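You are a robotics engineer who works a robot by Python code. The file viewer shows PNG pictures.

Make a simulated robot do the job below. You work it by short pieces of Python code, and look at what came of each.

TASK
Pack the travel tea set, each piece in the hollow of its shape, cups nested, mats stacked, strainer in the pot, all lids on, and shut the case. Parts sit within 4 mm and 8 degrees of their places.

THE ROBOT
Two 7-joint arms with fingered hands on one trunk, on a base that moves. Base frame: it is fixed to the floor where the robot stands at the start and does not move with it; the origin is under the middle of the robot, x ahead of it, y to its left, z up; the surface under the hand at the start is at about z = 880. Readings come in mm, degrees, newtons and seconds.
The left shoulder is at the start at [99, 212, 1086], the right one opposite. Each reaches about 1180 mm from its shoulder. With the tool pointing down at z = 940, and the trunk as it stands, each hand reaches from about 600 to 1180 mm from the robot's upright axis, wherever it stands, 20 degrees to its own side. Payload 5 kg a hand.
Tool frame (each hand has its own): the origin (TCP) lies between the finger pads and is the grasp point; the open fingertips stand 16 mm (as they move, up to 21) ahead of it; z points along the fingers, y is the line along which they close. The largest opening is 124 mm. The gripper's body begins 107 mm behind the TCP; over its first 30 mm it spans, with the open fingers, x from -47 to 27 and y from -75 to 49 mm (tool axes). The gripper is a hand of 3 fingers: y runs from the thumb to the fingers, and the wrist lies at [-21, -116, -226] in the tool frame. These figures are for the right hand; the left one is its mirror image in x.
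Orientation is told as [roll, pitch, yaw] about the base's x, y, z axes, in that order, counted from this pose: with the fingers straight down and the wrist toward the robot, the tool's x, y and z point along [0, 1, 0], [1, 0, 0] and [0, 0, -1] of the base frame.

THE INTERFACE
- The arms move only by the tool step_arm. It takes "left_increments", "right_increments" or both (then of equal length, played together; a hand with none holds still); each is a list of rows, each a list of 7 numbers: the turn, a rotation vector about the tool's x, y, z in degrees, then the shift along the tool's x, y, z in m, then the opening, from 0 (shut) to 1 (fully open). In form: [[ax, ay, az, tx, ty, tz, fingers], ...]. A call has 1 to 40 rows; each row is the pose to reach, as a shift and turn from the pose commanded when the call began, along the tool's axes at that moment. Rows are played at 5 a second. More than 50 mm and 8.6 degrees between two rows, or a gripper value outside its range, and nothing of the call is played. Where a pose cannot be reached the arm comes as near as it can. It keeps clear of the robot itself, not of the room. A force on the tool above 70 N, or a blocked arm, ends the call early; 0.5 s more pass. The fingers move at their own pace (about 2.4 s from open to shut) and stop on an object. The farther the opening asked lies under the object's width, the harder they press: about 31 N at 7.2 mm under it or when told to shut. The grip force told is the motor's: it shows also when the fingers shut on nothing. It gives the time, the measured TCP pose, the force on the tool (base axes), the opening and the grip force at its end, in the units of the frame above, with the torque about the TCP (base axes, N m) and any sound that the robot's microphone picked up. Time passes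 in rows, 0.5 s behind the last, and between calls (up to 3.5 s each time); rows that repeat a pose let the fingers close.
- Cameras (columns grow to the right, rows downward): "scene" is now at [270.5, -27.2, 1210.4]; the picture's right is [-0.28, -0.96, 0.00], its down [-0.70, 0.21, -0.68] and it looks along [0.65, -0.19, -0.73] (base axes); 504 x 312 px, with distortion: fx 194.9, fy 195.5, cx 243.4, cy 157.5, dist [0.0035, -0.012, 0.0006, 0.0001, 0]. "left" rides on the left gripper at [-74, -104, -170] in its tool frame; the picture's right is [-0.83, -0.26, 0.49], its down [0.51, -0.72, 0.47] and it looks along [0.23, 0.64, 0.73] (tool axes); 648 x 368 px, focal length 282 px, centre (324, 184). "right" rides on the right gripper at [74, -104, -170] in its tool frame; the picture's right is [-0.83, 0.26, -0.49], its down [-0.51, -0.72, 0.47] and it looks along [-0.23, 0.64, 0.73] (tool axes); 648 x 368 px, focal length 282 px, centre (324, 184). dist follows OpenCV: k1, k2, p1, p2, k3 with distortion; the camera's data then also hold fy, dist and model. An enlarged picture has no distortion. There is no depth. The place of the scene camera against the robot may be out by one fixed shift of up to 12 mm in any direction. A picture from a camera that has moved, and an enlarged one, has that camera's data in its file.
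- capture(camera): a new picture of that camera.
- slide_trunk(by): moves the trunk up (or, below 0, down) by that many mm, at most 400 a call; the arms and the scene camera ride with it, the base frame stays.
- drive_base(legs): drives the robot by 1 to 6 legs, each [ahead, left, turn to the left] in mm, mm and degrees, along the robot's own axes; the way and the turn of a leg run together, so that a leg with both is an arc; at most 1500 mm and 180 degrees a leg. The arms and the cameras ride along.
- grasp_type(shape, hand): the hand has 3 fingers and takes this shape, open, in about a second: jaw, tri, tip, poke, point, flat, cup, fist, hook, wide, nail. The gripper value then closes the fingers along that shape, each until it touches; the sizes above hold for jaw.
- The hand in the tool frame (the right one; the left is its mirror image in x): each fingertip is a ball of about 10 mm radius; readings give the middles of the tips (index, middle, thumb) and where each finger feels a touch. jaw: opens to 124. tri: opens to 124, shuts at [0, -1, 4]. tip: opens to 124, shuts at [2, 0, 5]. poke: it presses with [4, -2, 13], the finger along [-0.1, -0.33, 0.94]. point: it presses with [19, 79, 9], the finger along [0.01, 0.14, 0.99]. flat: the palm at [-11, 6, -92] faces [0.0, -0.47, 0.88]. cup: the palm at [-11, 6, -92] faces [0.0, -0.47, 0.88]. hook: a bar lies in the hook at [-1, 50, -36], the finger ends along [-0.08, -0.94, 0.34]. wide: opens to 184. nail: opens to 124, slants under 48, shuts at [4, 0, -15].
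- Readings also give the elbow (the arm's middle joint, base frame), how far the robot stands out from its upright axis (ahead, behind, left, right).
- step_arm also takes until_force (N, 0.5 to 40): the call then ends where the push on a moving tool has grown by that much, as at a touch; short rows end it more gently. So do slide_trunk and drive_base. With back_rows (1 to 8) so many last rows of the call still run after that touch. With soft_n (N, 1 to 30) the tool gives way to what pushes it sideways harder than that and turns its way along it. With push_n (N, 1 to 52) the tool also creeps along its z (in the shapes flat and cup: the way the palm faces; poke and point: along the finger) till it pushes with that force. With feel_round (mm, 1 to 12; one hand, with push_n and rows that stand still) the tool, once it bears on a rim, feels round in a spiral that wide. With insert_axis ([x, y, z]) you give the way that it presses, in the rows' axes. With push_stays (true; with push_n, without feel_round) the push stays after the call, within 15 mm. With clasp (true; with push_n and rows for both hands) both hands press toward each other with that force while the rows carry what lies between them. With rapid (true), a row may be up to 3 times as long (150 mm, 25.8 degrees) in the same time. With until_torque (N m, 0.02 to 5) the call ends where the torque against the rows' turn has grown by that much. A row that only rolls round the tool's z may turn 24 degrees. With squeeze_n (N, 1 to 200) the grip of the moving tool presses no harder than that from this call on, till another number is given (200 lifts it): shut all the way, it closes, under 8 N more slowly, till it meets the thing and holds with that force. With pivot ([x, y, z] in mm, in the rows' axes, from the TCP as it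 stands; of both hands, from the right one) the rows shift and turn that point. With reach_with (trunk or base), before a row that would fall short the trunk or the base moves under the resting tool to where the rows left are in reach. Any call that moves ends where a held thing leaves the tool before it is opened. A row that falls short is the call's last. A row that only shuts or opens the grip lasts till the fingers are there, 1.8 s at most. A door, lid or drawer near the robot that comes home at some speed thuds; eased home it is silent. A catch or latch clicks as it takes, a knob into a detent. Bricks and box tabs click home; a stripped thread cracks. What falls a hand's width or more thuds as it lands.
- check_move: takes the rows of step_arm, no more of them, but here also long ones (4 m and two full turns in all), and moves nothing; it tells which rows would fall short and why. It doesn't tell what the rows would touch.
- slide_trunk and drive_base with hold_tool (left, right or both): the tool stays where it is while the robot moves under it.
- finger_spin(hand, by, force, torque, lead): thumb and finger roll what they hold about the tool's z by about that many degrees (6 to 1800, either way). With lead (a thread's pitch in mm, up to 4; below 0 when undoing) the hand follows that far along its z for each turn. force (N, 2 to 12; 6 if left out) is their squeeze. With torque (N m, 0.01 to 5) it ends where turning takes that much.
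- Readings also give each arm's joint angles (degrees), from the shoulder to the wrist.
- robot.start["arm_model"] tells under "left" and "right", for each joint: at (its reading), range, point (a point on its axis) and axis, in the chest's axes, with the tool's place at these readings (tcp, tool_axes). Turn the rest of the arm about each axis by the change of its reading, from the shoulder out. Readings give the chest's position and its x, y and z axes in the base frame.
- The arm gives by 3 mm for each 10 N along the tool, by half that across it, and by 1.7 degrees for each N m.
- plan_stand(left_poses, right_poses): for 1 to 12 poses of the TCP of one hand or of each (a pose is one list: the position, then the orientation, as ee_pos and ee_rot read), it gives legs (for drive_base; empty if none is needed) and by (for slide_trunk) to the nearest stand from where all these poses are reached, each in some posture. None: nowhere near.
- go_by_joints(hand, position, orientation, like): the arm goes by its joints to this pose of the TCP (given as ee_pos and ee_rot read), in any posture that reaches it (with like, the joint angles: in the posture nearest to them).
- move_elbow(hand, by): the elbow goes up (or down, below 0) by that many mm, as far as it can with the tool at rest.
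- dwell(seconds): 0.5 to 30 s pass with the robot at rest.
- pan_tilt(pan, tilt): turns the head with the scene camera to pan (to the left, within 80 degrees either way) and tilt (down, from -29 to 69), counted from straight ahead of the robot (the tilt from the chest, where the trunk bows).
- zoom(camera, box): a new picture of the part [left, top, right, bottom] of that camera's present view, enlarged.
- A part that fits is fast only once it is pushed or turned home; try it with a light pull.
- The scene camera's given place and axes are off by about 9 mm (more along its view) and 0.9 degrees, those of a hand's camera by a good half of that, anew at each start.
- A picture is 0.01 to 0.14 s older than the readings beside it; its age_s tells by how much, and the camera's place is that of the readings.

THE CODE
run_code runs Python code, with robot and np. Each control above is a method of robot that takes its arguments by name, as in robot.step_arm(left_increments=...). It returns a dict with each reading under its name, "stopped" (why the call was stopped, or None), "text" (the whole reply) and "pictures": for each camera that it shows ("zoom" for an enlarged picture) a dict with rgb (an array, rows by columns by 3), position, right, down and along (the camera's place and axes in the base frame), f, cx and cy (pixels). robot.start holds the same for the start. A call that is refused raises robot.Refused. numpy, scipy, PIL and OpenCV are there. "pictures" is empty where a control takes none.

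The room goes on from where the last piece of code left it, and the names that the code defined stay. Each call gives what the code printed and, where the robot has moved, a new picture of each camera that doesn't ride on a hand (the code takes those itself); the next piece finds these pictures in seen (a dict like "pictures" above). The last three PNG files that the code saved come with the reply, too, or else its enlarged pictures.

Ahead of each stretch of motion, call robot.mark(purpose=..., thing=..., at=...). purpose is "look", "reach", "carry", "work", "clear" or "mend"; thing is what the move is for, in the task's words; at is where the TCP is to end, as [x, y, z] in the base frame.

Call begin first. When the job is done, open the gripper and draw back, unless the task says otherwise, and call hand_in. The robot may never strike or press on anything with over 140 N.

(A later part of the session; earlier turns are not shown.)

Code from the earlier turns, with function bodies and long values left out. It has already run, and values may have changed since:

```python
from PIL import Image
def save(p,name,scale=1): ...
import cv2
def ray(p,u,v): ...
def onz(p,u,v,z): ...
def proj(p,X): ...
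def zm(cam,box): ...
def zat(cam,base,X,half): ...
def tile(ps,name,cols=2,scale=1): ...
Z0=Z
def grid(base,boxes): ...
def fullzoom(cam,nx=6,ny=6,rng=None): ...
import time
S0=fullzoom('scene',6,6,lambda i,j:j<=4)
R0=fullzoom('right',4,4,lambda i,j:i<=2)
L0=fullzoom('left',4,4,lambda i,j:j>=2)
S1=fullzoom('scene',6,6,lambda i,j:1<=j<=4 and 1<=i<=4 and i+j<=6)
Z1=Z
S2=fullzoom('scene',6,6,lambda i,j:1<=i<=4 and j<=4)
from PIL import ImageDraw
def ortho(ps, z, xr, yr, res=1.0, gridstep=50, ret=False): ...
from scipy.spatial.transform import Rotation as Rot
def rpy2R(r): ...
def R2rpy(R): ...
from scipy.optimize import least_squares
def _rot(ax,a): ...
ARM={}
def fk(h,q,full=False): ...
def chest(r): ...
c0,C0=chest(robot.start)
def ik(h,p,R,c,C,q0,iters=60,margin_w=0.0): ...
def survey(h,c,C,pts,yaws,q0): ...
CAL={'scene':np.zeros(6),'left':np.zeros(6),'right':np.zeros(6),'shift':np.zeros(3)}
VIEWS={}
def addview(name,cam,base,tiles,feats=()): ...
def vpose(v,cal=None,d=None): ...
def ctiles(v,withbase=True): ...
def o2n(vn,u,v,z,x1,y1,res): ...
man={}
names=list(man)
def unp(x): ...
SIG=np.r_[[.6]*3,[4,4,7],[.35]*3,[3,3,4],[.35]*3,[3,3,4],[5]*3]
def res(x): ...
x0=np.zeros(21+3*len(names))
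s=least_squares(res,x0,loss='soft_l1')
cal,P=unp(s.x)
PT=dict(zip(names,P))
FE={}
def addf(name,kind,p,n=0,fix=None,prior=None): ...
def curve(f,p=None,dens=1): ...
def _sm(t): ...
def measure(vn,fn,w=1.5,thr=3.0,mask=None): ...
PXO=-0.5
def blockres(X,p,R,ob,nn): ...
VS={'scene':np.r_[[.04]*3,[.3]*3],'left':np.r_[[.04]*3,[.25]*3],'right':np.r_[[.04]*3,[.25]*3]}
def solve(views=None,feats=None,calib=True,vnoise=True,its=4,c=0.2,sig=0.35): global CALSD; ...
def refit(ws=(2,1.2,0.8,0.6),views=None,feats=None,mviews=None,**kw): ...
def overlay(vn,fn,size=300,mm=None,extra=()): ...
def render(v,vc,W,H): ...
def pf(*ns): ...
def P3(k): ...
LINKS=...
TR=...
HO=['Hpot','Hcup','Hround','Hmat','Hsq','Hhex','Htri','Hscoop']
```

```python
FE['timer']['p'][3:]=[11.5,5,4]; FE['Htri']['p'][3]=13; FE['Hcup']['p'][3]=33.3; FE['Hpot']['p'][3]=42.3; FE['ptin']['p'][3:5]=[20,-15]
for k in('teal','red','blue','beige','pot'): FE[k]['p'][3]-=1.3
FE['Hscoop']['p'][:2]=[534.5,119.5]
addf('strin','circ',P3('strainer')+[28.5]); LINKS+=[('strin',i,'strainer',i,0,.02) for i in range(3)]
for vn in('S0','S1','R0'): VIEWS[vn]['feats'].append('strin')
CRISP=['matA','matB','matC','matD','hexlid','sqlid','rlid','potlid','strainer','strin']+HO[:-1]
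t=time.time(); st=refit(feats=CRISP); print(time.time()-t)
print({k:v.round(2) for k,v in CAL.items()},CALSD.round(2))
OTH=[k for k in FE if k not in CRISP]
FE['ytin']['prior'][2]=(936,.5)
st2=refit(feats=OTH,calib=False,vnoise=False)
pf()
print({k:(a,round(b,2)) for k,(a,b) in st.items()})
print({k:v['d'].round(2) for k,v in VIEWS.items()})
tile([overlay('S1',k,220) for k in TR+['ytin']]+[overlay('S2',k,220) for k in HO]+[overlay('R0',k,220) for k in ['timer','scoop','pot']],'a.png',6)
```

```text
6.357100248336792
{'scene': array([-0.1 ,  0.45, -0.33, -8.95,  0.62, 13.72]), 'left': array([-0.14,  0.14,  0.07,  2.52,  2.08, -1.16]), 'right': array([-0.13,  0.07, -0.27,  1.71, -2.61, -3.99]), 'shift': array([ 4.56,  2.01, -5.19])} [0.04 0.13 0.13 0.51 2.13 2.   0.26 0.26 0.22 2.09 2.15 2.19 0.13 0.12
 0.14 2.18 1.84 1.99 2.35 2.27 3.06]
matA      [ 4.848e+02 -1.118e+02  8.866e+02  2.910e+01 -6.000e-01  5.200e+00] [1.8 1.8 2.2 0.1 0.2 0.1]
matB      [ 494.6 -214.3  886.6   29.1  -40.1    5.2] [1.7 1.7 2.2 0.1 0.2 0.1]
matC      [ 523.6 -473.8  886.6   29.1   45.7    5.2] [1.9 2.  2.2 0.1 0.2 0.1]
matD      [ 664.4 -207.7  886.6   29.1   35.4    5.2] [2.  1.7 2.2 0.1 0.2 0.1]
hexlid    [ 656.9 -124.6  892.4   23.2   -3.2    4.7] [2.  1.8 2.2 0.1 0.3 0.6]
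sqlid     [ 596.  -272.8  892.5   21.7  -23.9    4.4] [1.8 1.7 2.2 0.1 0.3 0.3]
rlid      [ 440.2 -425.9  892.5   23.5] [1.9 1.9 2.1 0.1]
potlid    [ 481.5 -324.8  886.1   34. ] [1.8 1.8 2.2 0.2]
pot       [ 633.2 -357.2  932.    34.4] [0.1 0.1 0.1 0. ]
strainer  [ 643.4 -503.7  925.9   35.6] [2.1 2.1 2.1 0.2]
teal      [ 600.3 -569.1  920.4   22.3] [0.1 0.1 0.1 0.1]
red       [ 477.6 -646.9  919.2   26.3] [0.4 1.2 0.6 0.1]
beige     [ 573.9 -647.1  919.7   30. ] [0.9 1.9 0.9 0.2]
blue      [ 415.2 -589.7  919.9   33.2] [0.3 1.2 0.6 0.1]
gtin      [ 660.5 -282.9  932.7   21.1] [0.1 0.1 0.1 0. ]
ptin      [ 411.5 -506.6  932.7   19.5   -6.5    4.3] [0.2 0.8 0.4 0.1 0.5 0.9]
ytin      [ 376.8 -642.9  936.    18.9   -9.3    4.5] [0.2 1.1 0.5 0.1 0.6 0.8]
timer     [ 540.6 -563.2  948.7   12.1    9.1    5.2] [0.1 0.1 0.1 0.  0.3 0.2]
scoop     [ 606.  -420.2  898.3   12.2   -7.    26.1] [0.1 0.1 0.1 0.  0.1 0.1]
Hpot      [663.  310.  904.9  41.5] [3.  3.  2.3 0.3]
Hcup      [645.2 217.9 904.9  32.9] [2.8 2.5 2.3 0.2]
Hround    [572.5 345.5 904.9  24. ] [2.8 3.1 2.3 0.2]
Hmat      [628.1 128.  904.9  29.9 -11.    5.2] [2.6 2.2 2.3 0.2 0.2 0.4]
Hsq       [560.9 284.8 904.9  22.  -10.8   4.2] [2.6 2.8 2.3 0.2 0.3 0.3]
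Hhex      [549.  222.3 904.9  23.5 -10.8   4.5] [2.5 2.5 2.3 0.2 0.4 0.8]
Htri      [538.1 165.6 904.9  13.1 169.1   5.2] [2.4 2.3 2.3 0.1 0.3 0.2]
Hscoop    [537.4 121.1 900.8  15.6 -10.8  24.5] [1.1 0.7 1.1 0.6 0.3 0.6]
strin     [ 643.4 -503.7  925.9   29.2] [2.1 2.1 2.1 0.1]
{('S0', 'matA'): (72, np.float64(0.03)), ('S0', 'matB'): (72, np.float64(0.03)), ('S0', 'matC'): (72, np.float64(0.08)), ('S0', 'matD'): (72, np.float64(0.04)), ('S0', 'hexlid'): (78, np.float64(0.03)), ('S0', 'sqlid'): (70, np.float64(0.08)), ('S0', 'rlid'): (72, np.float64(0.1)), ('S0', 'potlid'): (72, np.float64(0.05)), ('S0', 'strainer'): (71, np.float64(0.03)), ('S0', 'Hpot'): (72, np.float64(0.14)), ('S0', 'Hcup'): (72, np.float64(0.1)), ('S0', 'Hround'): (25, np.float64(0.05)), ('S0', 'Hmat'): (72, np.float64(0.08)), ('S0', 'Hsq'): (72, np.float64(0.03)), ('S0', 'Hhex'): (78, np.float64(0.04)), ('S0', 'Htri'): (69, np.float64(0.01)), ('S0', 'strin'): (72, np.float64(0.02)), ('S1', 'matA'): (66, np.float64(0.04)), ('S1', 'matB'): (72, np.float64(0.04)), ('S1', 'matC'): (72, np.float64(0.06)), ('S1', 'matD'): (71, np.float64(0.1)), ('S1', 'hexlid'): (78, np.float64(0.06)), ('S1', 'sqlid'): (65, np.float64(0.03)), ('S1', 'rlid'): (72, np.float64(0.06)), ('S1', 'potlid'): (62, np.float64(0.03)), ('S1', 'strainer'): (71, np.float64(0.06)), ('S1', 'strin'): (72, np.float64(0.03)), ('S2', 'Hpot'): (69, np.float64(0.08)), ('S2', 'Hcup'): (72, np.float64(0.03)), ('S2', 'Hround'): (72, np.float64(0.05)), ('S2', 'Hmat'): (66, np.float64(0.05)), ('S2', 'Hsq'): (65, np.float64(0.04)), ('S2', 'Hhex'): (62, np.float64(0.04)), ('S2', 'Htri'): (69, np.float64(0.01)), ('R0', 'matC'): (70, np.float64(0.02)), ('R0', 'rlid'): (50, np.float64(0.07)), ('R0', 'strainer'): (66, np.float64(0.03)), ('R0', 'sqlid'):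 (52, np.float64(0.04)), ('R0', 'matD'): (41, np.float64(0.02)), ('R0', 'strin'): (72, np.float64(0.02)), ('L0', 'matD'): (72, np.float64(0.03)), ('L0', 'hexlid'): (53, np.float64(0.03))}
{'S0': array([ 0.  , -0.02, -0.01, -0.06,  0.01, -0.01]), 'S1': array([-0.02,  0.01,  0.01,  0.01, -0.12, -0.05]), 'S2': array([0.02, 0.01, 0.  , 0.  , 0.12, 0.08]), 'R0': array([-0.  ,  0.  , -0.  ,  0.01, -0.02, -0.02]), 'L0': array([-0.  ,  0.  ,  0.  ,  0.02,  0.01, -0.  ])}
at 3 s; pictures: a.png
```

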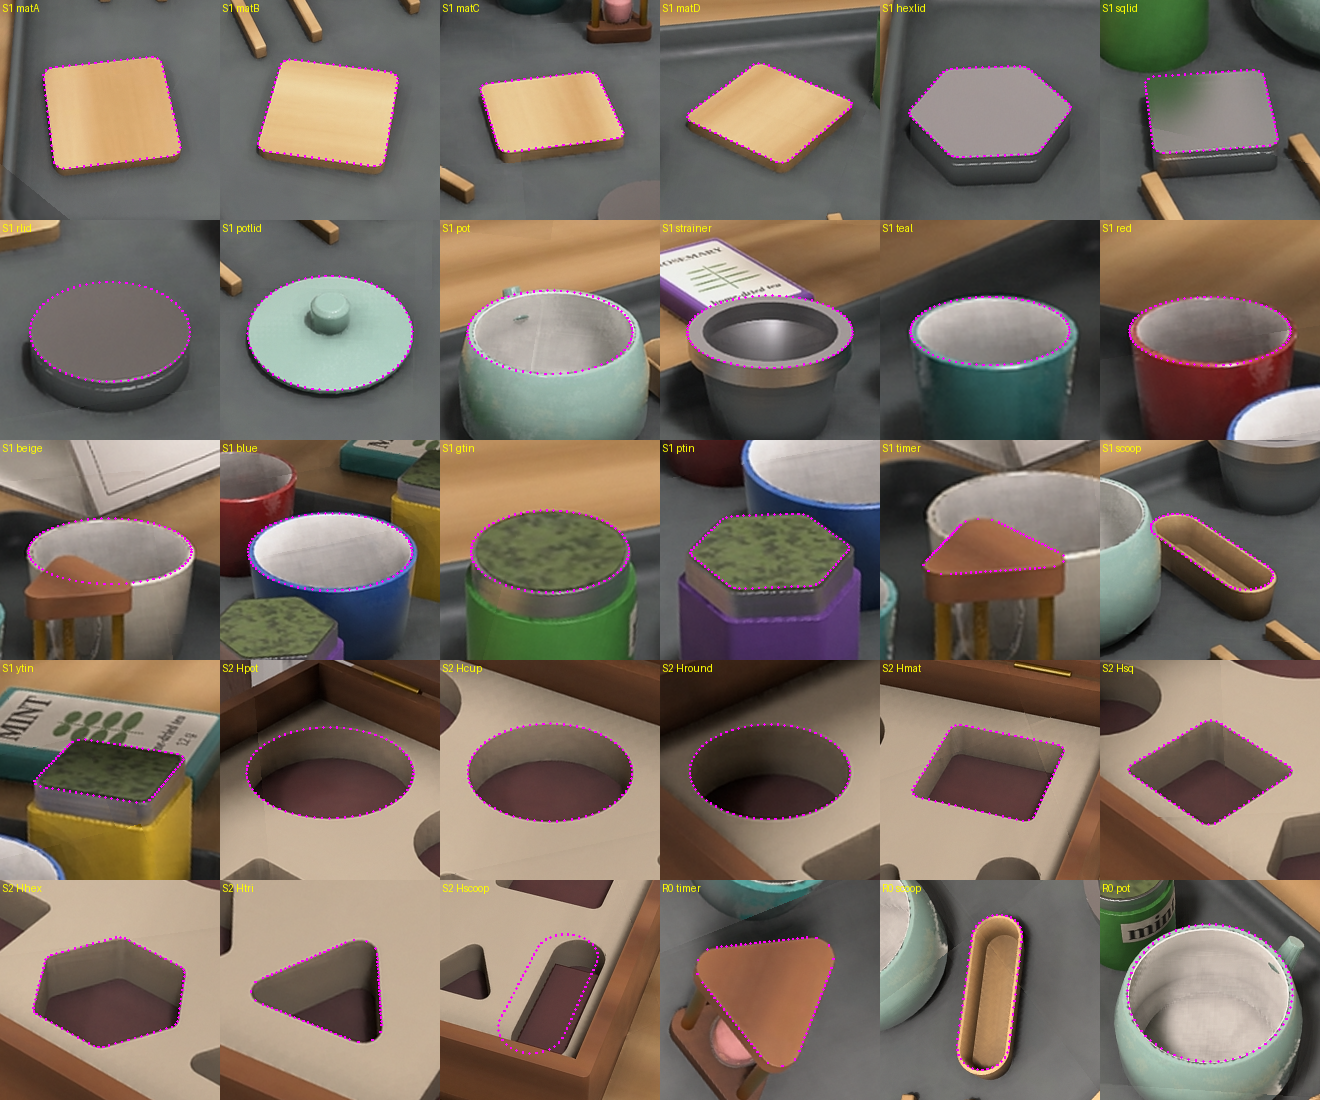

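```python
np.set_printoptions(suppress=True,linewidth=160)
def facing(sgn=1,th=0.25):
    def m(X,N,p):
        d=(p-X)[:,:2]; d/=np.linalg.norm(d,axis=1)[:,None]; return sgn*(d*N[:,:2]).sum(1)>th
    return m
def derive(name,src,z,views,sgn=1,da=0,free=(2,),ws=(2,1,.6),th=.25):
    f=FE[src]; p=f['p'].copy(); p[2]=z; p[3]+=da
    addf(name,f['kind'],p,f['n'],fix=[i for i in range(len(p)) if i not in free]); FE[name]['mask']={'*':facing(sgn,th)}
    for w in ws:
        for vn in views: measure(vn,name,w)
        solve(views,[name],calib=False,vnoise=False,c=max(.12,w/5))
    for vn in views: VIEWS[vn]['obs'].pop(name,None)
    pf(name)
zi=FE['Hpot']['p'][2]
FE['Hscoop']['p']=np.array([531.5,118,zi,13.2,-11,26.1]); FE['Hscoop']['fix']=[2,3,4,5]
FE['Hscoop']['mask']={'*':lambda X,N,p:(X[:,0]>520)&((N[:,1]>-0.2)|(p[1]>30))}
refit(feats=['Hscoop'],calib=False,vnoise=False,ws=(2,1.5,1,.6)); pf('Hscoop')
derive('matAb','matA',881.5,['S0','S1']);derive('matCb','matC',881.5,['S0','S1'])
derive('hexlidb','hexlid',881.5,['S0','S1']);derive('sqlidb','sqlid',881.5,['S0','S1'])
derive('gsh','gtin',925,['S0','S1'],da=2,free=(2,3));derive('gb','gtin',881.5,['S0','S1'],da=2,free=(2,3))
derive('psh','ptin',925,['S0','S1'],da=2.5,free=(2,3));derive('pb','ptin',881.5,['S0','S1'],da=2.5,free=(2,3))
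derive('Hmatb','Hmat',886,['S2'],sgn=-1);derive('Hcupb','Hcup',886,['S2'],sgn=-1,th=.6);derive('Hsqb','Hsq',886,['S2'],sgn=-1)
derive('blueb','blue',881.5,['S1'],da=-3,free=(3,));derive('tealb','teal',881.5,['S1','S0'],da=-3,free=(3,));derive('strb','strainer',881.5,['S1','S0'],da=-9,free=(3,));derive('strfl','strainer',919,['S1','S0'])
derive('timb','timer',881.5,['S0','S1']);derive('timu','timer',941,['S0','S1']);derive('scb','scoop',881.5,['S0','S1'])
tile([overlay('S1',k,220,extra=e) for k,e in [('matAb',['matA']),('hexlidb',['hexlid']),('sqlidb',['sqlid']),('gsh',['gtin']),('gb',[]),('psh',['ptin']),('pb',[]),('blueb',[]),('tealb',[]),('strb',[]),('strfl',['strainer']),('timb',[]),('timu',[]),('scb',['scoop'])]]+[overlay('S2',k,220) for k in ['Hmatb','Hcupb','Hsqb','Hscoop']],'a.png',6)
ortho(ctiles('S2'),925,(440,760),(60,420),0.3,20).save('b.png')
```

```text
Hscoop    [531.3 115.3 904.9  13.2 -11.   26.1] [0.1 0.1 0.  0.  0.  0. ]
matAb     [ 484.8 -111.8  880.7   29.1   -0.6    5.2] [0.  0.  0.1 0.  0.  0. ]
matCb     [ 523.6 -473.8  880.6   29.1   45.7    5.2] [0.  0.  0.1 0.  0.  0. ]
hexlidb   [ 656.9 -124.6  880.6   23.2   -3.2    4.7] [0.  0.  0.1 0.  0.  0. ]
sqlidb    [ 596.  -272.8  880.7   21.7  -23.9    4.4] [0.  0.  0.1 0.  0.  0. ]
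gsh       [ 660.5 -282.9  924.2   22.8] [0.  0.  0.2 0.2]
gb        [ 660.5 -282.9  880.5   22.9] [0.  0.  0.2 0.2]
psh       [ 411.5 -506.6  924.    20.7   -6.5    4.3] [0.  0.  0.2 0.2 0.  0. ]
pb        [ 411.5 -506.6  879.7   22.4   -6.5    4.3] [0.  0.  0.2 0.2 0.  0. ]
Hmatb     [628.1 128.  886.2  29.9 -11.    5.2] [0.  0.  0.1 0.  0.  0. ]
Hcupb     [645.2 217.9 886.   32.9] [0.  0.  0.1 0. ]
Hsqb      [560.9 284.8 885.9  22.  -10.8   4.2] [0.  0.  0.1 0.  0.  0. ]
blueb     [ 415.2 -589.7  881.5   31.6] [0.  0.  0.  0.2]
tealb     [ 600.3 -569.1  881.5   21.2] [0.  0.  0.  0.1]
strb      [ 643.4 -503.7  881.5   25.6] [0.  0.  0.  0.1]
strfl     [ 643.4 -503.7  916.9   35.6] [0.  0.  0.1 0. ]
timb      [ 540.6 -563.2  880.8   12.1    9.1    5.2] [0.  0.  0.1 0.  0.  0. ]
timu      [ 540.6 -563.2  941.    12.1    9.1    5.2] [0.  0.  0.1 0.  0.  0. ]
scb       [ 606.  -420.2  881.    12.2   -7.    26.1] [0.  0.  0.2 0.  0.  0. ]
at 3 s; pictures: a.png, b.png
```

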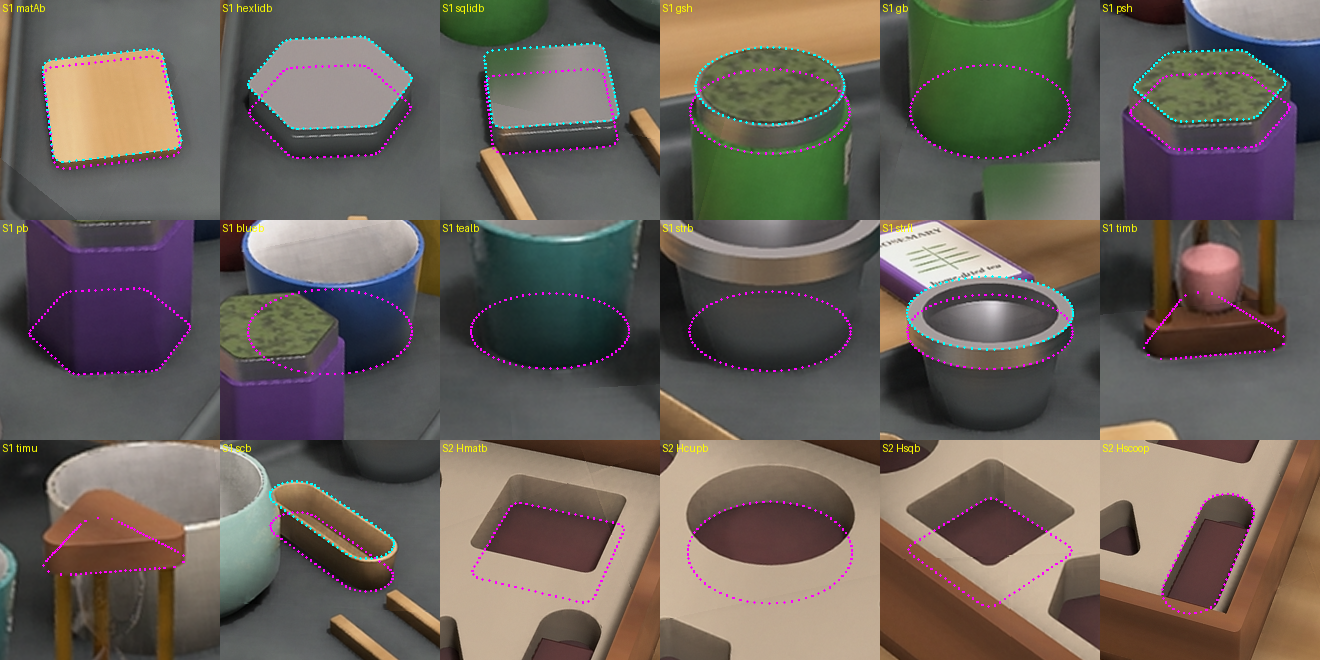

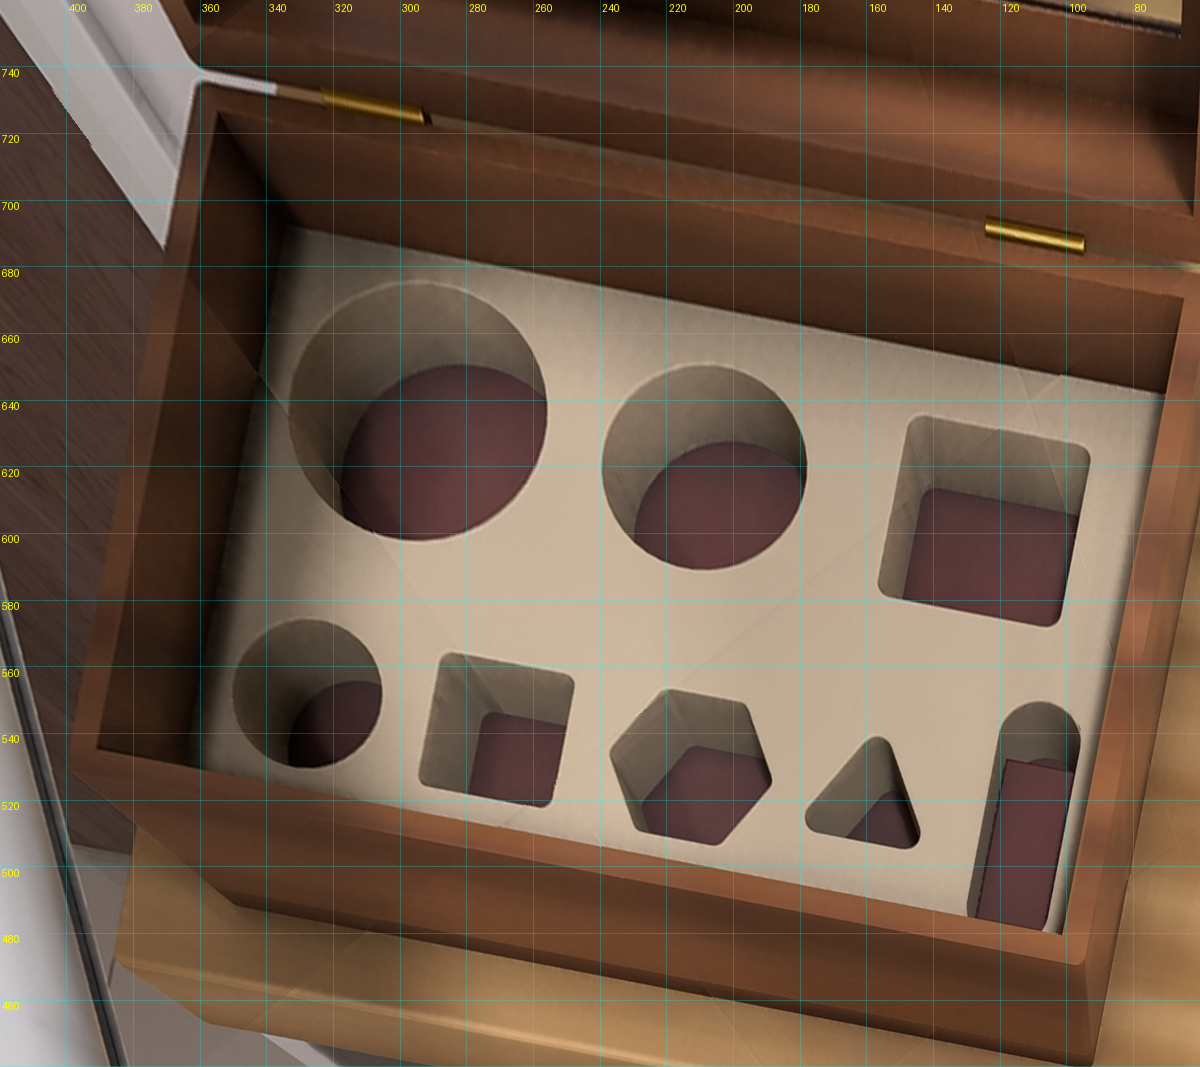

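```python
rng_=np.random.default_rng(0)
def ikb(h,p,R,c,C,q0,iters=80):
    # IK that climbs toward the middle of the joint ranges
    m=ARM[h]; pt=C.T@(np.array(p,float)-c); Rt=C.T@R; q=np.array(q0,float); lo=m['rng'][:,0]; hi=m['rng'][:,1]
    for it in range(iters):
        pp,RR,pts,axs=fk(h,q,True); E=Rt@RR.T; w=.5*np.array([E[2,1]-E[1,2],E[0,2]-E[2,0],E[1,0]-E[0,1]]); s=np.linalg.norm(w); w=w*np.arctan2(s,(np.trace(E)-1)/2)/(s+1e-12)
        e=np.r_[(pt-pp)/300,w]; J=np.vstack([np.cross(axs,pp-pts).T/300,axs.T])
        g=np.exp(-(q-lo)/12)-np.exp(-(hi-q)/12); g=g/(np.abs(g).max()+.02)
        Ji=J.T@np.linalg.inv(J@J.T+1e-4*np.eye(6)); dq=Ji@e+(np.eye(7)-Ji@J)@g*(0.25 if it<iters-8 else 0)
        n=np.abs(dq).max()
        if n>0.4: dq*=0.4/n
        q=q+np.degrees(dq)
    mar=np.minimum(q-lo,hi-q); return q,np.linalg.norm(e)*300,mar
def best(h,p,R,c,C,n=6):
    out=[]
    for k in range(n):
        q0=ARM[h]['rng'].mean(1)+rng_.uniform(-.4,.4,7)*np.ptp(ARM[h]['rng'],axis=1)
        q,e,mar=ikb(h,p,R,c,C,q0,50)
        if e<1: out.append((mar.min(),q))
    return sorted(out,key=lambda a:-a[0])
def stand(dx,dy,dz,hd):
    Rz=Rot.from_euler('z',hd,degrees=True).as_matrix(); return Rz@(c0+[0,0,dz])+[dx,dy,0],Rz@C0
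t=time.time()
for P,y in [([572,345,930],-11),([572,345,930],40),([663,310,930],34),([628,128,920],-11),([531,115,930],79),([485,-112,900],0),([377,-643,930],-8),([657,-125,900],0)]:
    c,C=stand(-75,75,200,0)
    o=best('right',P,rpy2R([0,0,y]),c,C,10)
    print(P,y)
    last=None
    for m,q in o[:5]:
        if last is None or np.abs(q-last).max()>15: print('   ',round(m),q.round(),(c+C@fk('right',q,True)[2][3]).round())
        last=q
print(time.time()-t)
```

```text
[572, 345, 930] -11
    19 [ 128.   -4. -108.   98. -124.   88.  -62.] [ 500.  -72. 1293.]
    2 [  61.  -21.  -45.   98.  150.  108. -134.] [229.  62. 901.]
[572, 345, 930] 40
    33 [111.  10. -90. 103.  44. -69.  58.] [ 484. -189. 1160.]
    -23 [-62. 170.  83. 103.  47. -64.  64.] [ 496. -185. 1211.]
[663, 310, 930] 34
    35 [111.  12. -87.  95.  46. -67.  54.] [ 483. -205. 1162.]
    35 [ 120.   12.  -99.   95. -129.   59. -119.] [ 497. -201. 1231.]
    34 [ 99.  11. -74.  95.  38. -75.  44.] [ 454. -190. 1079.]
    -12 [  67.  -14.  -32.   95. -176.   91.  184.] [289.  -1. 910.]
[628, 128, 920] -11
    29 [ 123.   24. -105.  113.   45.  -86.  107.] [ 475. -299. 1256.]
    9 [  55.  -12.  -26.  113.  155.  103. -154.] [208. -22. 859.]
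    8 [  60.   -3.  -33.  113.  -16. -107.   36.] [247. -90. 864.]
[531, 115, 930] 79
    26 [105.  41. -82. 118.  75. -55.  -4.] [ 386. -422. 1151.]
    14 [  67.   19.  -34.  118. -123.   94.  158.] [ 283. -274.  907.]
[485, -112, 900] 0
    4 [107.  64. -97. 140.  29. -76.  86.] [ 250. -553. 1206.]
    4 [  40.   27.  -14.  140.   13. -100.   30.] [  86. -345.  859.]
[377, -643, 930] -8
    32 [-12.  52.  56. 112.  70. -63.  -3.] [-163. -532. 1089.]
[657, -125, 900] 0
    27 [ 86.  53. -62. 117.  36. -76.  60.] [ 275. -500. 1098.]
    24 [ 113.   56.  -95.  117. -140.   65. -106.] [ 312. -515. 1215.]
3.1006839275360107
at 3 s; pictures: none, as the robot has not moved
```

```python
TASK=[('matA',[485,-112,900],0),('matAup',[485,-112,1000],0),('matB',[495,-214,900],50),('matC',[524,-474,900],45),('matD',[664,-208,900],35),('hexlid',[657,-125,900],-3),('rlid',[440,-426,900],0),('potlid',[481,-325,900],20),
('ytin',[377,-643,930],-9),('ytinup',[377,-643,1030],-9),('ptin',[411,-507,930],-6),('ptinup',[411,-507,1030],-6),('beige',[574,-647,920],0),('timer',[540,-563,950],-51),('timer2',[540,-563,950],69),('scoop',[606,-420,900],83),
('Hround',[572,345,935],-11),('Hroundup',[572,345,1020],-11),('Hsq',[561,285,935],-11),('Htri',[538,166,960],-11),('Hpot',[663,310,935],34),('Hmat',[628,128,920],-11),('Hmat2',[628,128,920],79),('Hscoop',[531,115,930],79),('mid',[520,0,1020],0)]
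qn=np.array([100,30,-80,110,45,-70,60.])
print(' '*22,' '.join(n[:6].rjust(6) for n,_,_ in TASK))
for S in [(-75,0,200,0),(-150,0,200,0),(-150,75,200,0),(-120,50,280,0),(-150,0,100,0),(-150,75,280,-10),(-200,0,200,0),(-150,-60,200,10),(-120,100,200,-10)]:
    c,C=stand(*S); s=''
    for n,P,y in TASK:
        q,e,mar=ikb('right',P,rpy2R([0,0,y]),c,C,qn if P[1]>-350 else np.array([30,60,10,110,60,-80,20.]),50); s+=' %4d/%d'%(mar.min() if e<1 else -99,mar.argmin()+1)
    print(str(S).ljust(21),s)
```

```text
matA matAup   matB   matC   matD hexlid   rlid potlid   ytin ytinup   ptin ptinup  beige  timer timer2  scoop Hround Hround    Hsq   Htri   Hpot   Hmat  Hmat2 Hscoop    mid
(-75, 0, 200, 0)          4/4    0/4   13/4   33/4   33/4   27/4    8/4    9/4   22/4   19/4    9/4    7/4   43/4   23/4   43/6   45/6   11/2   12/2   18/2   24/6   26/2   28/6   45/4   30/4    9/4
(-150, 0, 200, 0)        14/4   10/4   24/4   43/4   45/4   38/4   16/4   19/4   27/4   25/4   17/4   14/4   53/4   33/4   41/6   42/6   12/2   12/2   19/2   27/6   23/2   32/6   45/2   41/4   19/4
(-150, 75, 200, 0)       13/4    9/4   27/4   51/4   48/4   38/4   22/4   23/4   37/4   35/4   24/4   22/4   63/4   39/4   36/6   38/6   21/2   21/2   27/2   28/6   32/2   33/6   52/2   37/4   16/4
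(-120, 50, 280, 0)       14/4    8/4   26/4   48/4   46/4   37/4   21/4   23/4   35/4   31/4   23/4   18/4   59/4   36/4   42/6   43/6   18/2   18/2   24/2   26/6   30/2   32/6   50/2   37/4   15/4
(-150, 0, 100, 0)        10/4   10/4   20/4   40/4   42/4   35/4   12/4   15/4   25/4   26/4   14/4   15/4   50/4   27/6   35/6   37/6   12/2   12/2   19/2   26/6   24/2   30/6   45/2   38/4   20/4
(-150, 75, 280, -10)     23/4   17/4   36/4   59/4   58/4   48/4   30/4   32/4   42/4   38/4   31/4   26/4   66/6   43/6   38/6   39/6    9/2    9/2   17/2   29/6   18/2   32/2   37/2   45/2   24/4
(-200, 0, 200, 0)        20/4   17/4   31/4   50/4   54/4   45/6   22/4   25/4   32/4   30/4   22/4   20/4   60/4   35/6   39/6   40/6   11/2   11/2   19/2   29/6   21/2   34/6   41/2   49/4   26/4
(-150, -60, 200, 10)     10/4    7/4   18/4   34/4   39/4   34/4    9/4   12/4   20/4   17/4   10/4    7/4   43/4   25/4   45/6   46/6   17/2   17/2   24/2   26/6   30/2   30/6   52/2   38/4   17/4
(-120, 100, 200, -10)    14/4   10/4   28/4   53/4   50/4   39/4   24/4   25/4   39/4   37/4   26/4   24/4   62/6   40/6   35/6   36/6   12/2   12/2   19/2   28/6   23/2   33/6   43/2   38/4   17/4
at 3 s; pictures: none, as the robot has not moved
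```

```python
Zf=[zm('right',[310,130,418,191]),zm('right',[310,150,418,211]),zm('right',[250,280,400,365]),zm('left',[250,300,370,368])]
tile(Zf,'a.png',2,1)
CC=np.array([603,228,0.]); CY=-11.
def cu(): a=np.radians(CY); return np.array([np.cos(a),np.sin(a),0]),np.array([-np.sin(a),np.cos(a),0])
def c2b(u,v,z): U,V=cu(); return CC+u*U+v*V+[0,0,z]
def b2c(X): U,V=cu(); d=np.asarray(X,float)-CC; return np.stack([d@U,d@V,d[...,2]],-1)
def planeview(vn,O,e1,e2,r1,r2,res=0.4,step=20):
    # picture of the plane O + a e1 + b e2, a to the right, b up
    A,B=np.meshgrid(np.arange(r1[0],r1[1],res),np.arange(r2[1],r2[0],-res)); Pn=(np.array(O)+A[...,None]*e1+B[...,None]*e2).reshape(-1,3); out=np.zeros(A.shape+(3,),np.uint8)
    for t in sorted(ctiles(vn),key=lambda t:t['f']):
        uv=(proj(t,Pn)+PXO).astype(np.float32).reshape(A.shape+(2,)); h,w=t['rgb'].shape[:2]
        m=(uv[...,0]>=-1)&(uv[...,0]<=w)&(uv[...,1]>=-1)&(uv[...,1]<=h)&(((Pn-t['position'])@t['along']).reshape(A.shape)>0)
        if m.any(): out[m]=cv2.remap(t['rgb'],uv[...,0],uv[...,1],cv2.INTER_CUBIC,borderMode=cv2.BORDER_REPLICATE)[m]
    im=Image.fromarray(out); d=ImageDraw.Draw(im,'RGBA')
    if step:
        for a in np.arange(np.ceil(r1[0]/step)*step,r1[1],step): u=(a-r1[0])/res; d.line([(u,0),(u,im.height)],fill=(0,255,255,60)); d.text((u+2,2),'%d'%a,fill=(255,255,0,255))
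        for b in np.arange(np.ceil(r2[0]/step)*step,r2[1],step): v=(r2[1]-b)/res; d.line([(0,v),(im.width,v)],fill=(0,255,255,60)); d.text((2,v),'%d'%b,fill=(255,255,0,255))
    return np.array(im)
U,V=cu(); EZ=np.array([0,0,1.])
tile([planeview('S0',c2b(0,-155.5,0),U,EZ,(-120,220),(860,1190),0.5),planeview('S2',c2b(0,-155.5,0),U,EZ,(-120,220),(860,1190),0.5)],'b.png',2)
# side outlines of pot and strainer
def side(vn,fn,r=60,z=(875,955),res=.2):
    c=FE[fn]['p'][:3].copy(); p,_=vpose(VIEWS[vn]); d=c-p; d[2]=0; d/=np.linalg.norm(d); c[2]=0
    return planeview(vn,c,np.cross(d,EZ),EZ,(-r,r),z,res,10)
tile([side('S1','pot'),side('S1','potlid',z=(860,920)),side('S1','blue'),side('S0','pot')],'c.png',2)
```

```text
at 3 s; pictures: a.png, b.png, c.png
```

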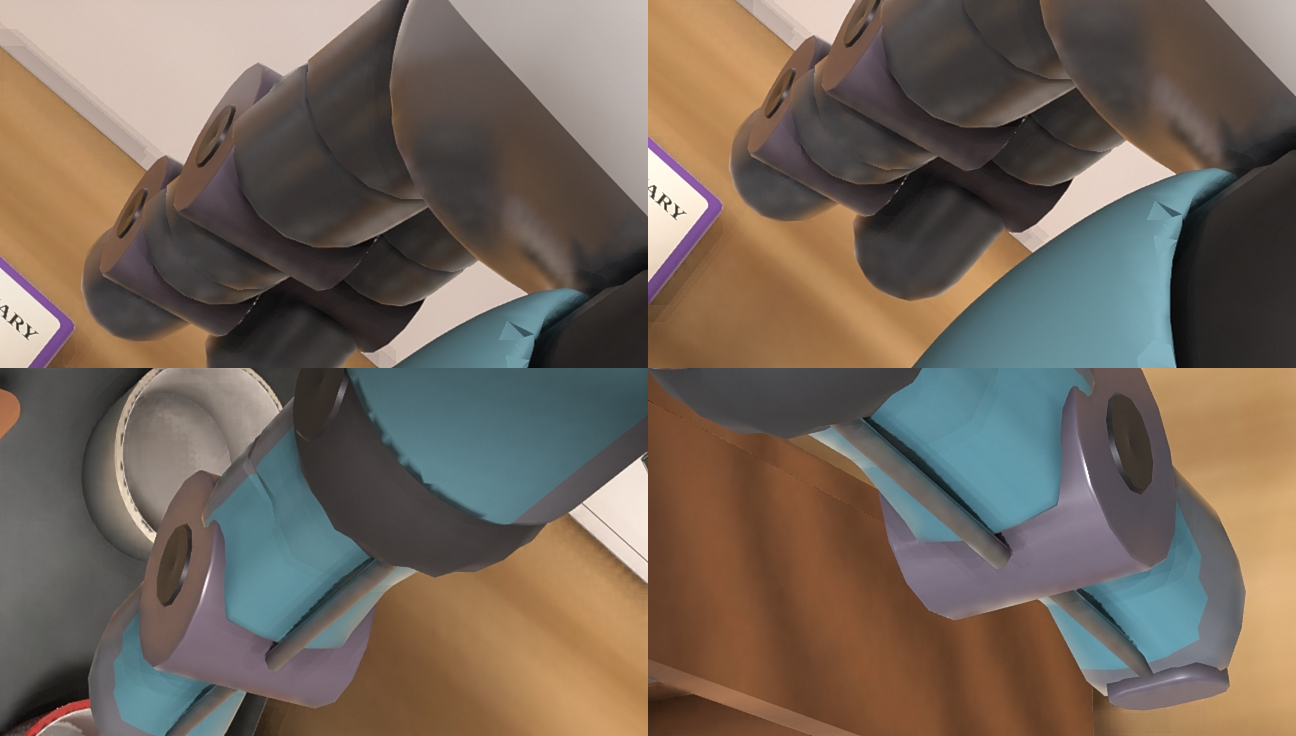

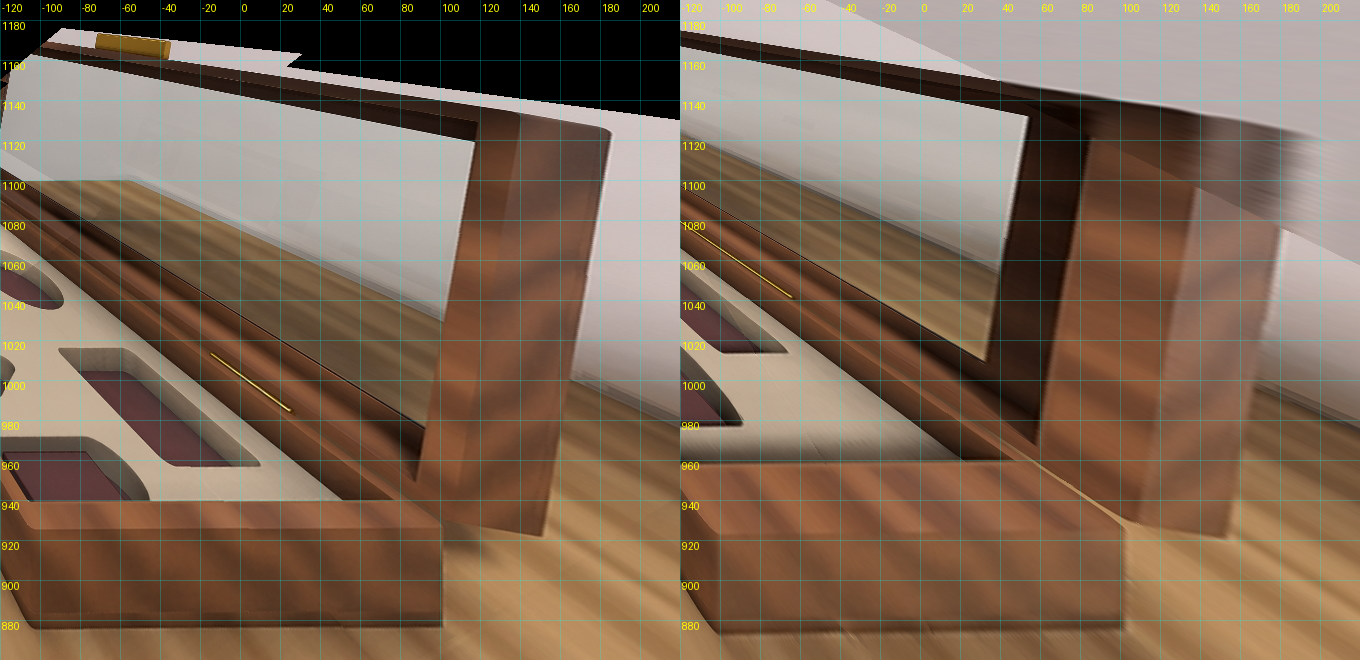

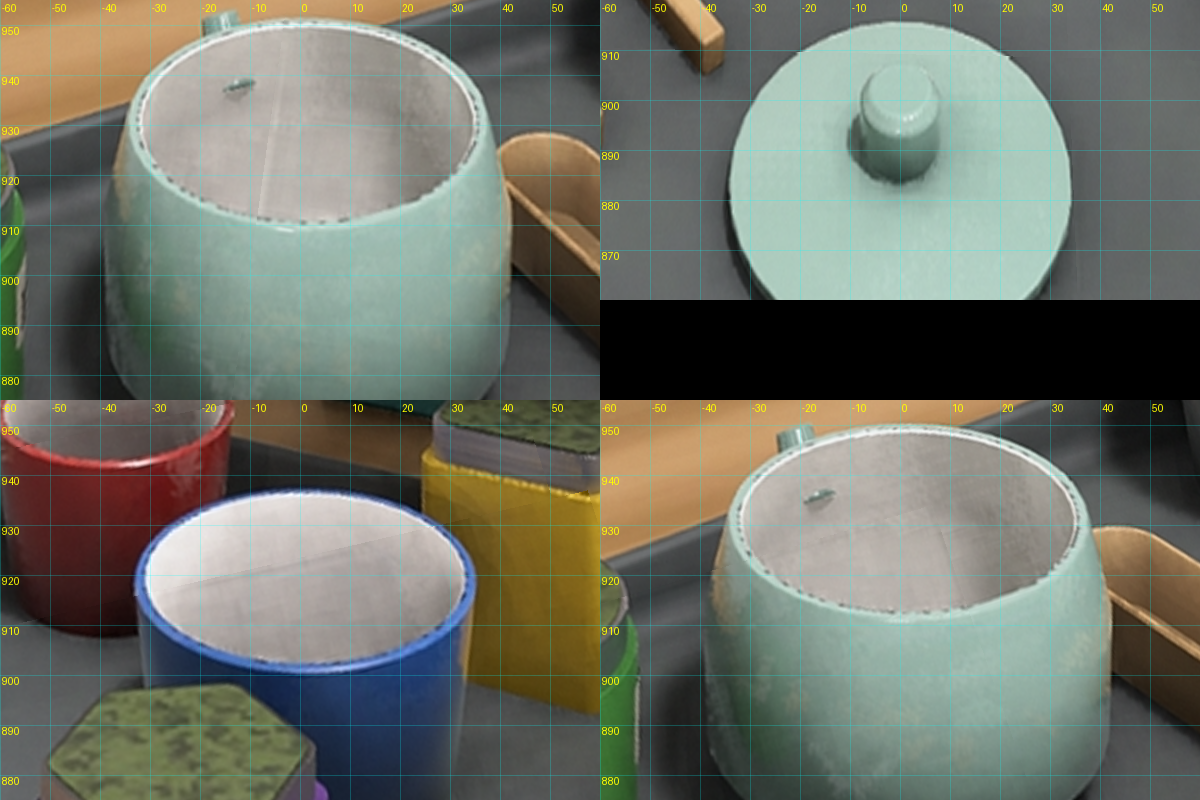

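```python
def brief(r,h='right'):
    print('t',r['time'],'stopped:',r['stopped'],'| pos',r[h+'_ee_pos'],'rot',r[h+'_ee_rot'],'F',r[h+'_ft_force'],'T',r[h+'_wrist_torque'],'w',r[h+'_gripper_width'],'g',r[h+'_grasp_force'])
    print('   tips',r[h+'_fingertips'],'q',r[h+'_joint angles'])
    known={'stopped','text','time','pictures','trunk travel left (down, up)','robot x, y, heading','stands out','chest position','chest axes','head pan, tilt'}|{a+b for a in('left','right') for b in('_ee_pos','_ee_rot','_ft_force','_wrist_torque','_gripper_width','_grasp_force','_shape','_fingertips','_joint angles','_elbow')}
    ex={k:v for k,v in r.items() if k not in known}
    if ex: print('   ',ex)
robot.mark(purpose='reach',thing='tea set on the tray',at=[405,-506,1310])
r=robot.slide_trunk(by=200); brief(r)
r=robot.drive_base(legs=[[-150,75,0]]); brief(r)
r=robot.pan_tilt(pan=-15,tilt=47); print(r['text']); LAST=r
```

```text
t 6.4 stopped: None | pos [556.9, -582.6, 1307.6] rot [0.4, 0.1, 0.0] F [0.0, 0.7, -0.1] T [0.01, 0.06, -0.01] w 123.8 g 0.2
   tips [[9.7, 70.0, 3.3], [-15.7, 71.6, 5.2], [0.2, -71.7, 2.7]] q [39.7, 84.3, 21.4, 107.8, 85.4, -92.5, 15.8]
t 8.5 stopped: None | pos [408.7, -504.4, 1308.3] rot [0.0, -0.2, 0.2] F [-0.1, -0.2, -0.3] T [-0.01, -0.01, -0.03] w 123.8 g 0.0
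   tips [[9.7, 70.0, 3.3], [-15.7, 71.6, 5.2], [0.2, -71.7, 2.7]] q [39.7, 84.2, 21.5, 108.0, 85.1, -92.5, 15.8]
time: 10.1
left_ee_pos: [598.1, 3.5, 1349.3]
left_ee_rot: [-0.1, 0.2, 0.2]
left_ft_force: [0.4, 0.2, 0.3]
left_wrist_torque: [0.02, -0.04, 0.0]
left_gripper_width: 123.8
left_grasp_force: 0.0
left_shape: jaw
left_fingertips: [[-9.8, 71.3, 3.4], [16.2, 72.0, 4.6], [0.0, -72.2, 1.8]]
left_joint angles: [112.0, 11.3, -50.6, 91.8, 49.4, -115.2, 57.6]
left_elbow: [387.5, 355.4, 1296.5]
right_ee_pos: [408.8, -504.5, 1308.6]
right_ee_rot: [0.1, -0.1, 0.2]
right_ft_force: [0.3, 0.9, 0.5]
right_wrist_torque: [-0.03, 0.0, 0.04]
right_gripper_width: 123.8
right_grasp_force: 0.1
right_shape: jaw
right_fingertips: [[9.7, 70.0, 3.3], [-15.7, 71.6, 5.2], [0.2, -71.7, 2.7]]
right_joint angles: [39.7, 84.2, 21.5, 108.0, 85.1, -92.5, 15.8]
right_elbow: [-42.1, -610.0, 1258.1]
trunk travel left (down, up): [-474.0, 90.0]
robot x, y, heading: [-148.7, 76.8, 0.2]
stands out: [840.0, 260.0, 366.0, 765.0]
chest position: [-105.2, 75.9, 1291.1]
chest axes: [[0.9198, 0.0022, -0.3924], [-0.0024, 1.0, 0.0], [0.3924, 0.001, 0.9198]]
head pan, tilt: [-14.9, 47.1]
at 10 s; pictures: scene
```

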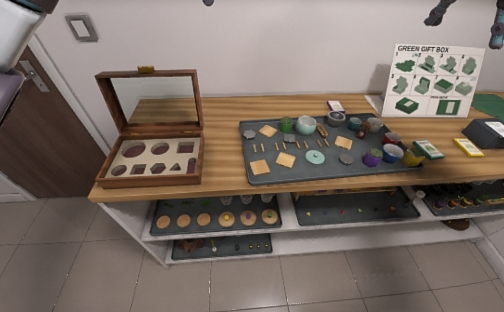

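```python
def shoot(name,cam,feats,zoom=None,extra=(),maxt=14):
    base=robot.capture(camera=cam)['pictures'][cam]; v=addview(name,cam,base,[],[]); H,W=base['rgb'].shape[:2]
    zoom=zoom or (6 if cam=='scene' else 3); w=W/zoom; h=H/zoom; cb=ctiles(v)[0]; pts=[]
    for fn in feats:
        X=curve(FE[fn])[0]
        if ((X-cb['position'])@cb['along']).min()<20: continue
        uv=proj(cb,X); ins=(uv[:,0]>1)&(uv[:,0]<W-1)&(uv[:,1]>1)&(uv[:,1]<H-1)
        if ins.mean()>0.3: v['feats'].append(fn); pts.append(uv[ins])
    for X in extra:
        uv=proj(cb,np.atleast_2d(X)); pts.append(uv[(uv[:,0]>1)&(uv[:,0]<W-1)&(uv[:,1]>1)&(uv[:,1]<H-1)])
    if not pts: return v
    pts=np.vstack(pts); mg=0.07*h
    while len(pts) and len(v['tiles'])<maxt:
        p0=pts[np.argmin(pts[:,0])]; bestc=None
        l=min(max(p0[0]-mg*1.5,0),W-w)
        for tp in np.linspace(p0[1]-h+mg*1.2,p0[1]-mg*1.2,12):
            tp=min(max(tp,0),H-h); m=((pts[:,0]>l+mg)|(l<=0))&((pts[:,0]<l+w-mg)|(l>=W-w))&((pts[:,1]>tp+mg)|(tp<=0))&((pts[:,1]<tp+h-mg)|(tp>=H-h))
            if bestc is None or m.sum()>bestc[0].sum(): bestc=(m,tp)
        m,tp=bestc; m[np.argmin(pts[:,0])]=True; v['tiles'].append(zm(cam,[l,tp,l+w,tp+h])); pts=pts[~m]
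    return v
ALLF=TR+['ytin','strin']+HO
v=shoot('S3','scene',ALLF,extra=[c2b(u,w,926) for u in(-105,0,105) for w in(-155,0,155)]+[c2b(160,w,1150) for w in(-155,-40,40,155)]); print(len(v['tiles']),v['pos'])
v=shoot('R1','right',ALLF,zoom=5); print(len(v['tiles']),v['feats'])
v=shoot('L1','left',ALLF,zoom=5); print(len(v['tiles']),v['feats'])
tile([VIEWS['R1']['base'],VIEWS['L1']['base']],'a.png',2)
tile([overlay('S3',k,220) for k in TR+['ytin']+HO]+[overlay('R1',k,220) for k in VIEWS['R1']['feats']]+[overlay('L1',k,220) for k in VIEWS['L1']['feats']],'b.png',7,0.85)
```

```text
11 [  62.9   51.3 1422.5]
10 ['matA', 'matB', 'matC', 'matD', 'hexlid', 'sqlid', 'rlid', 'potlid', 'pot', 'strainer', 'teal', 'red', 'beige', 'blue', 'gtin', 'ptin', 'timer', 'scoop', 'ytin', 'strin']
6 ['matA', 'matB', 'matD', 'hexlid', 'sqlid', 'pot', 'gtin', 'Hpot', 'Hcup', 'Hmat', 'Hscoop']
at 10 s; pictures: a.png, b.png
```

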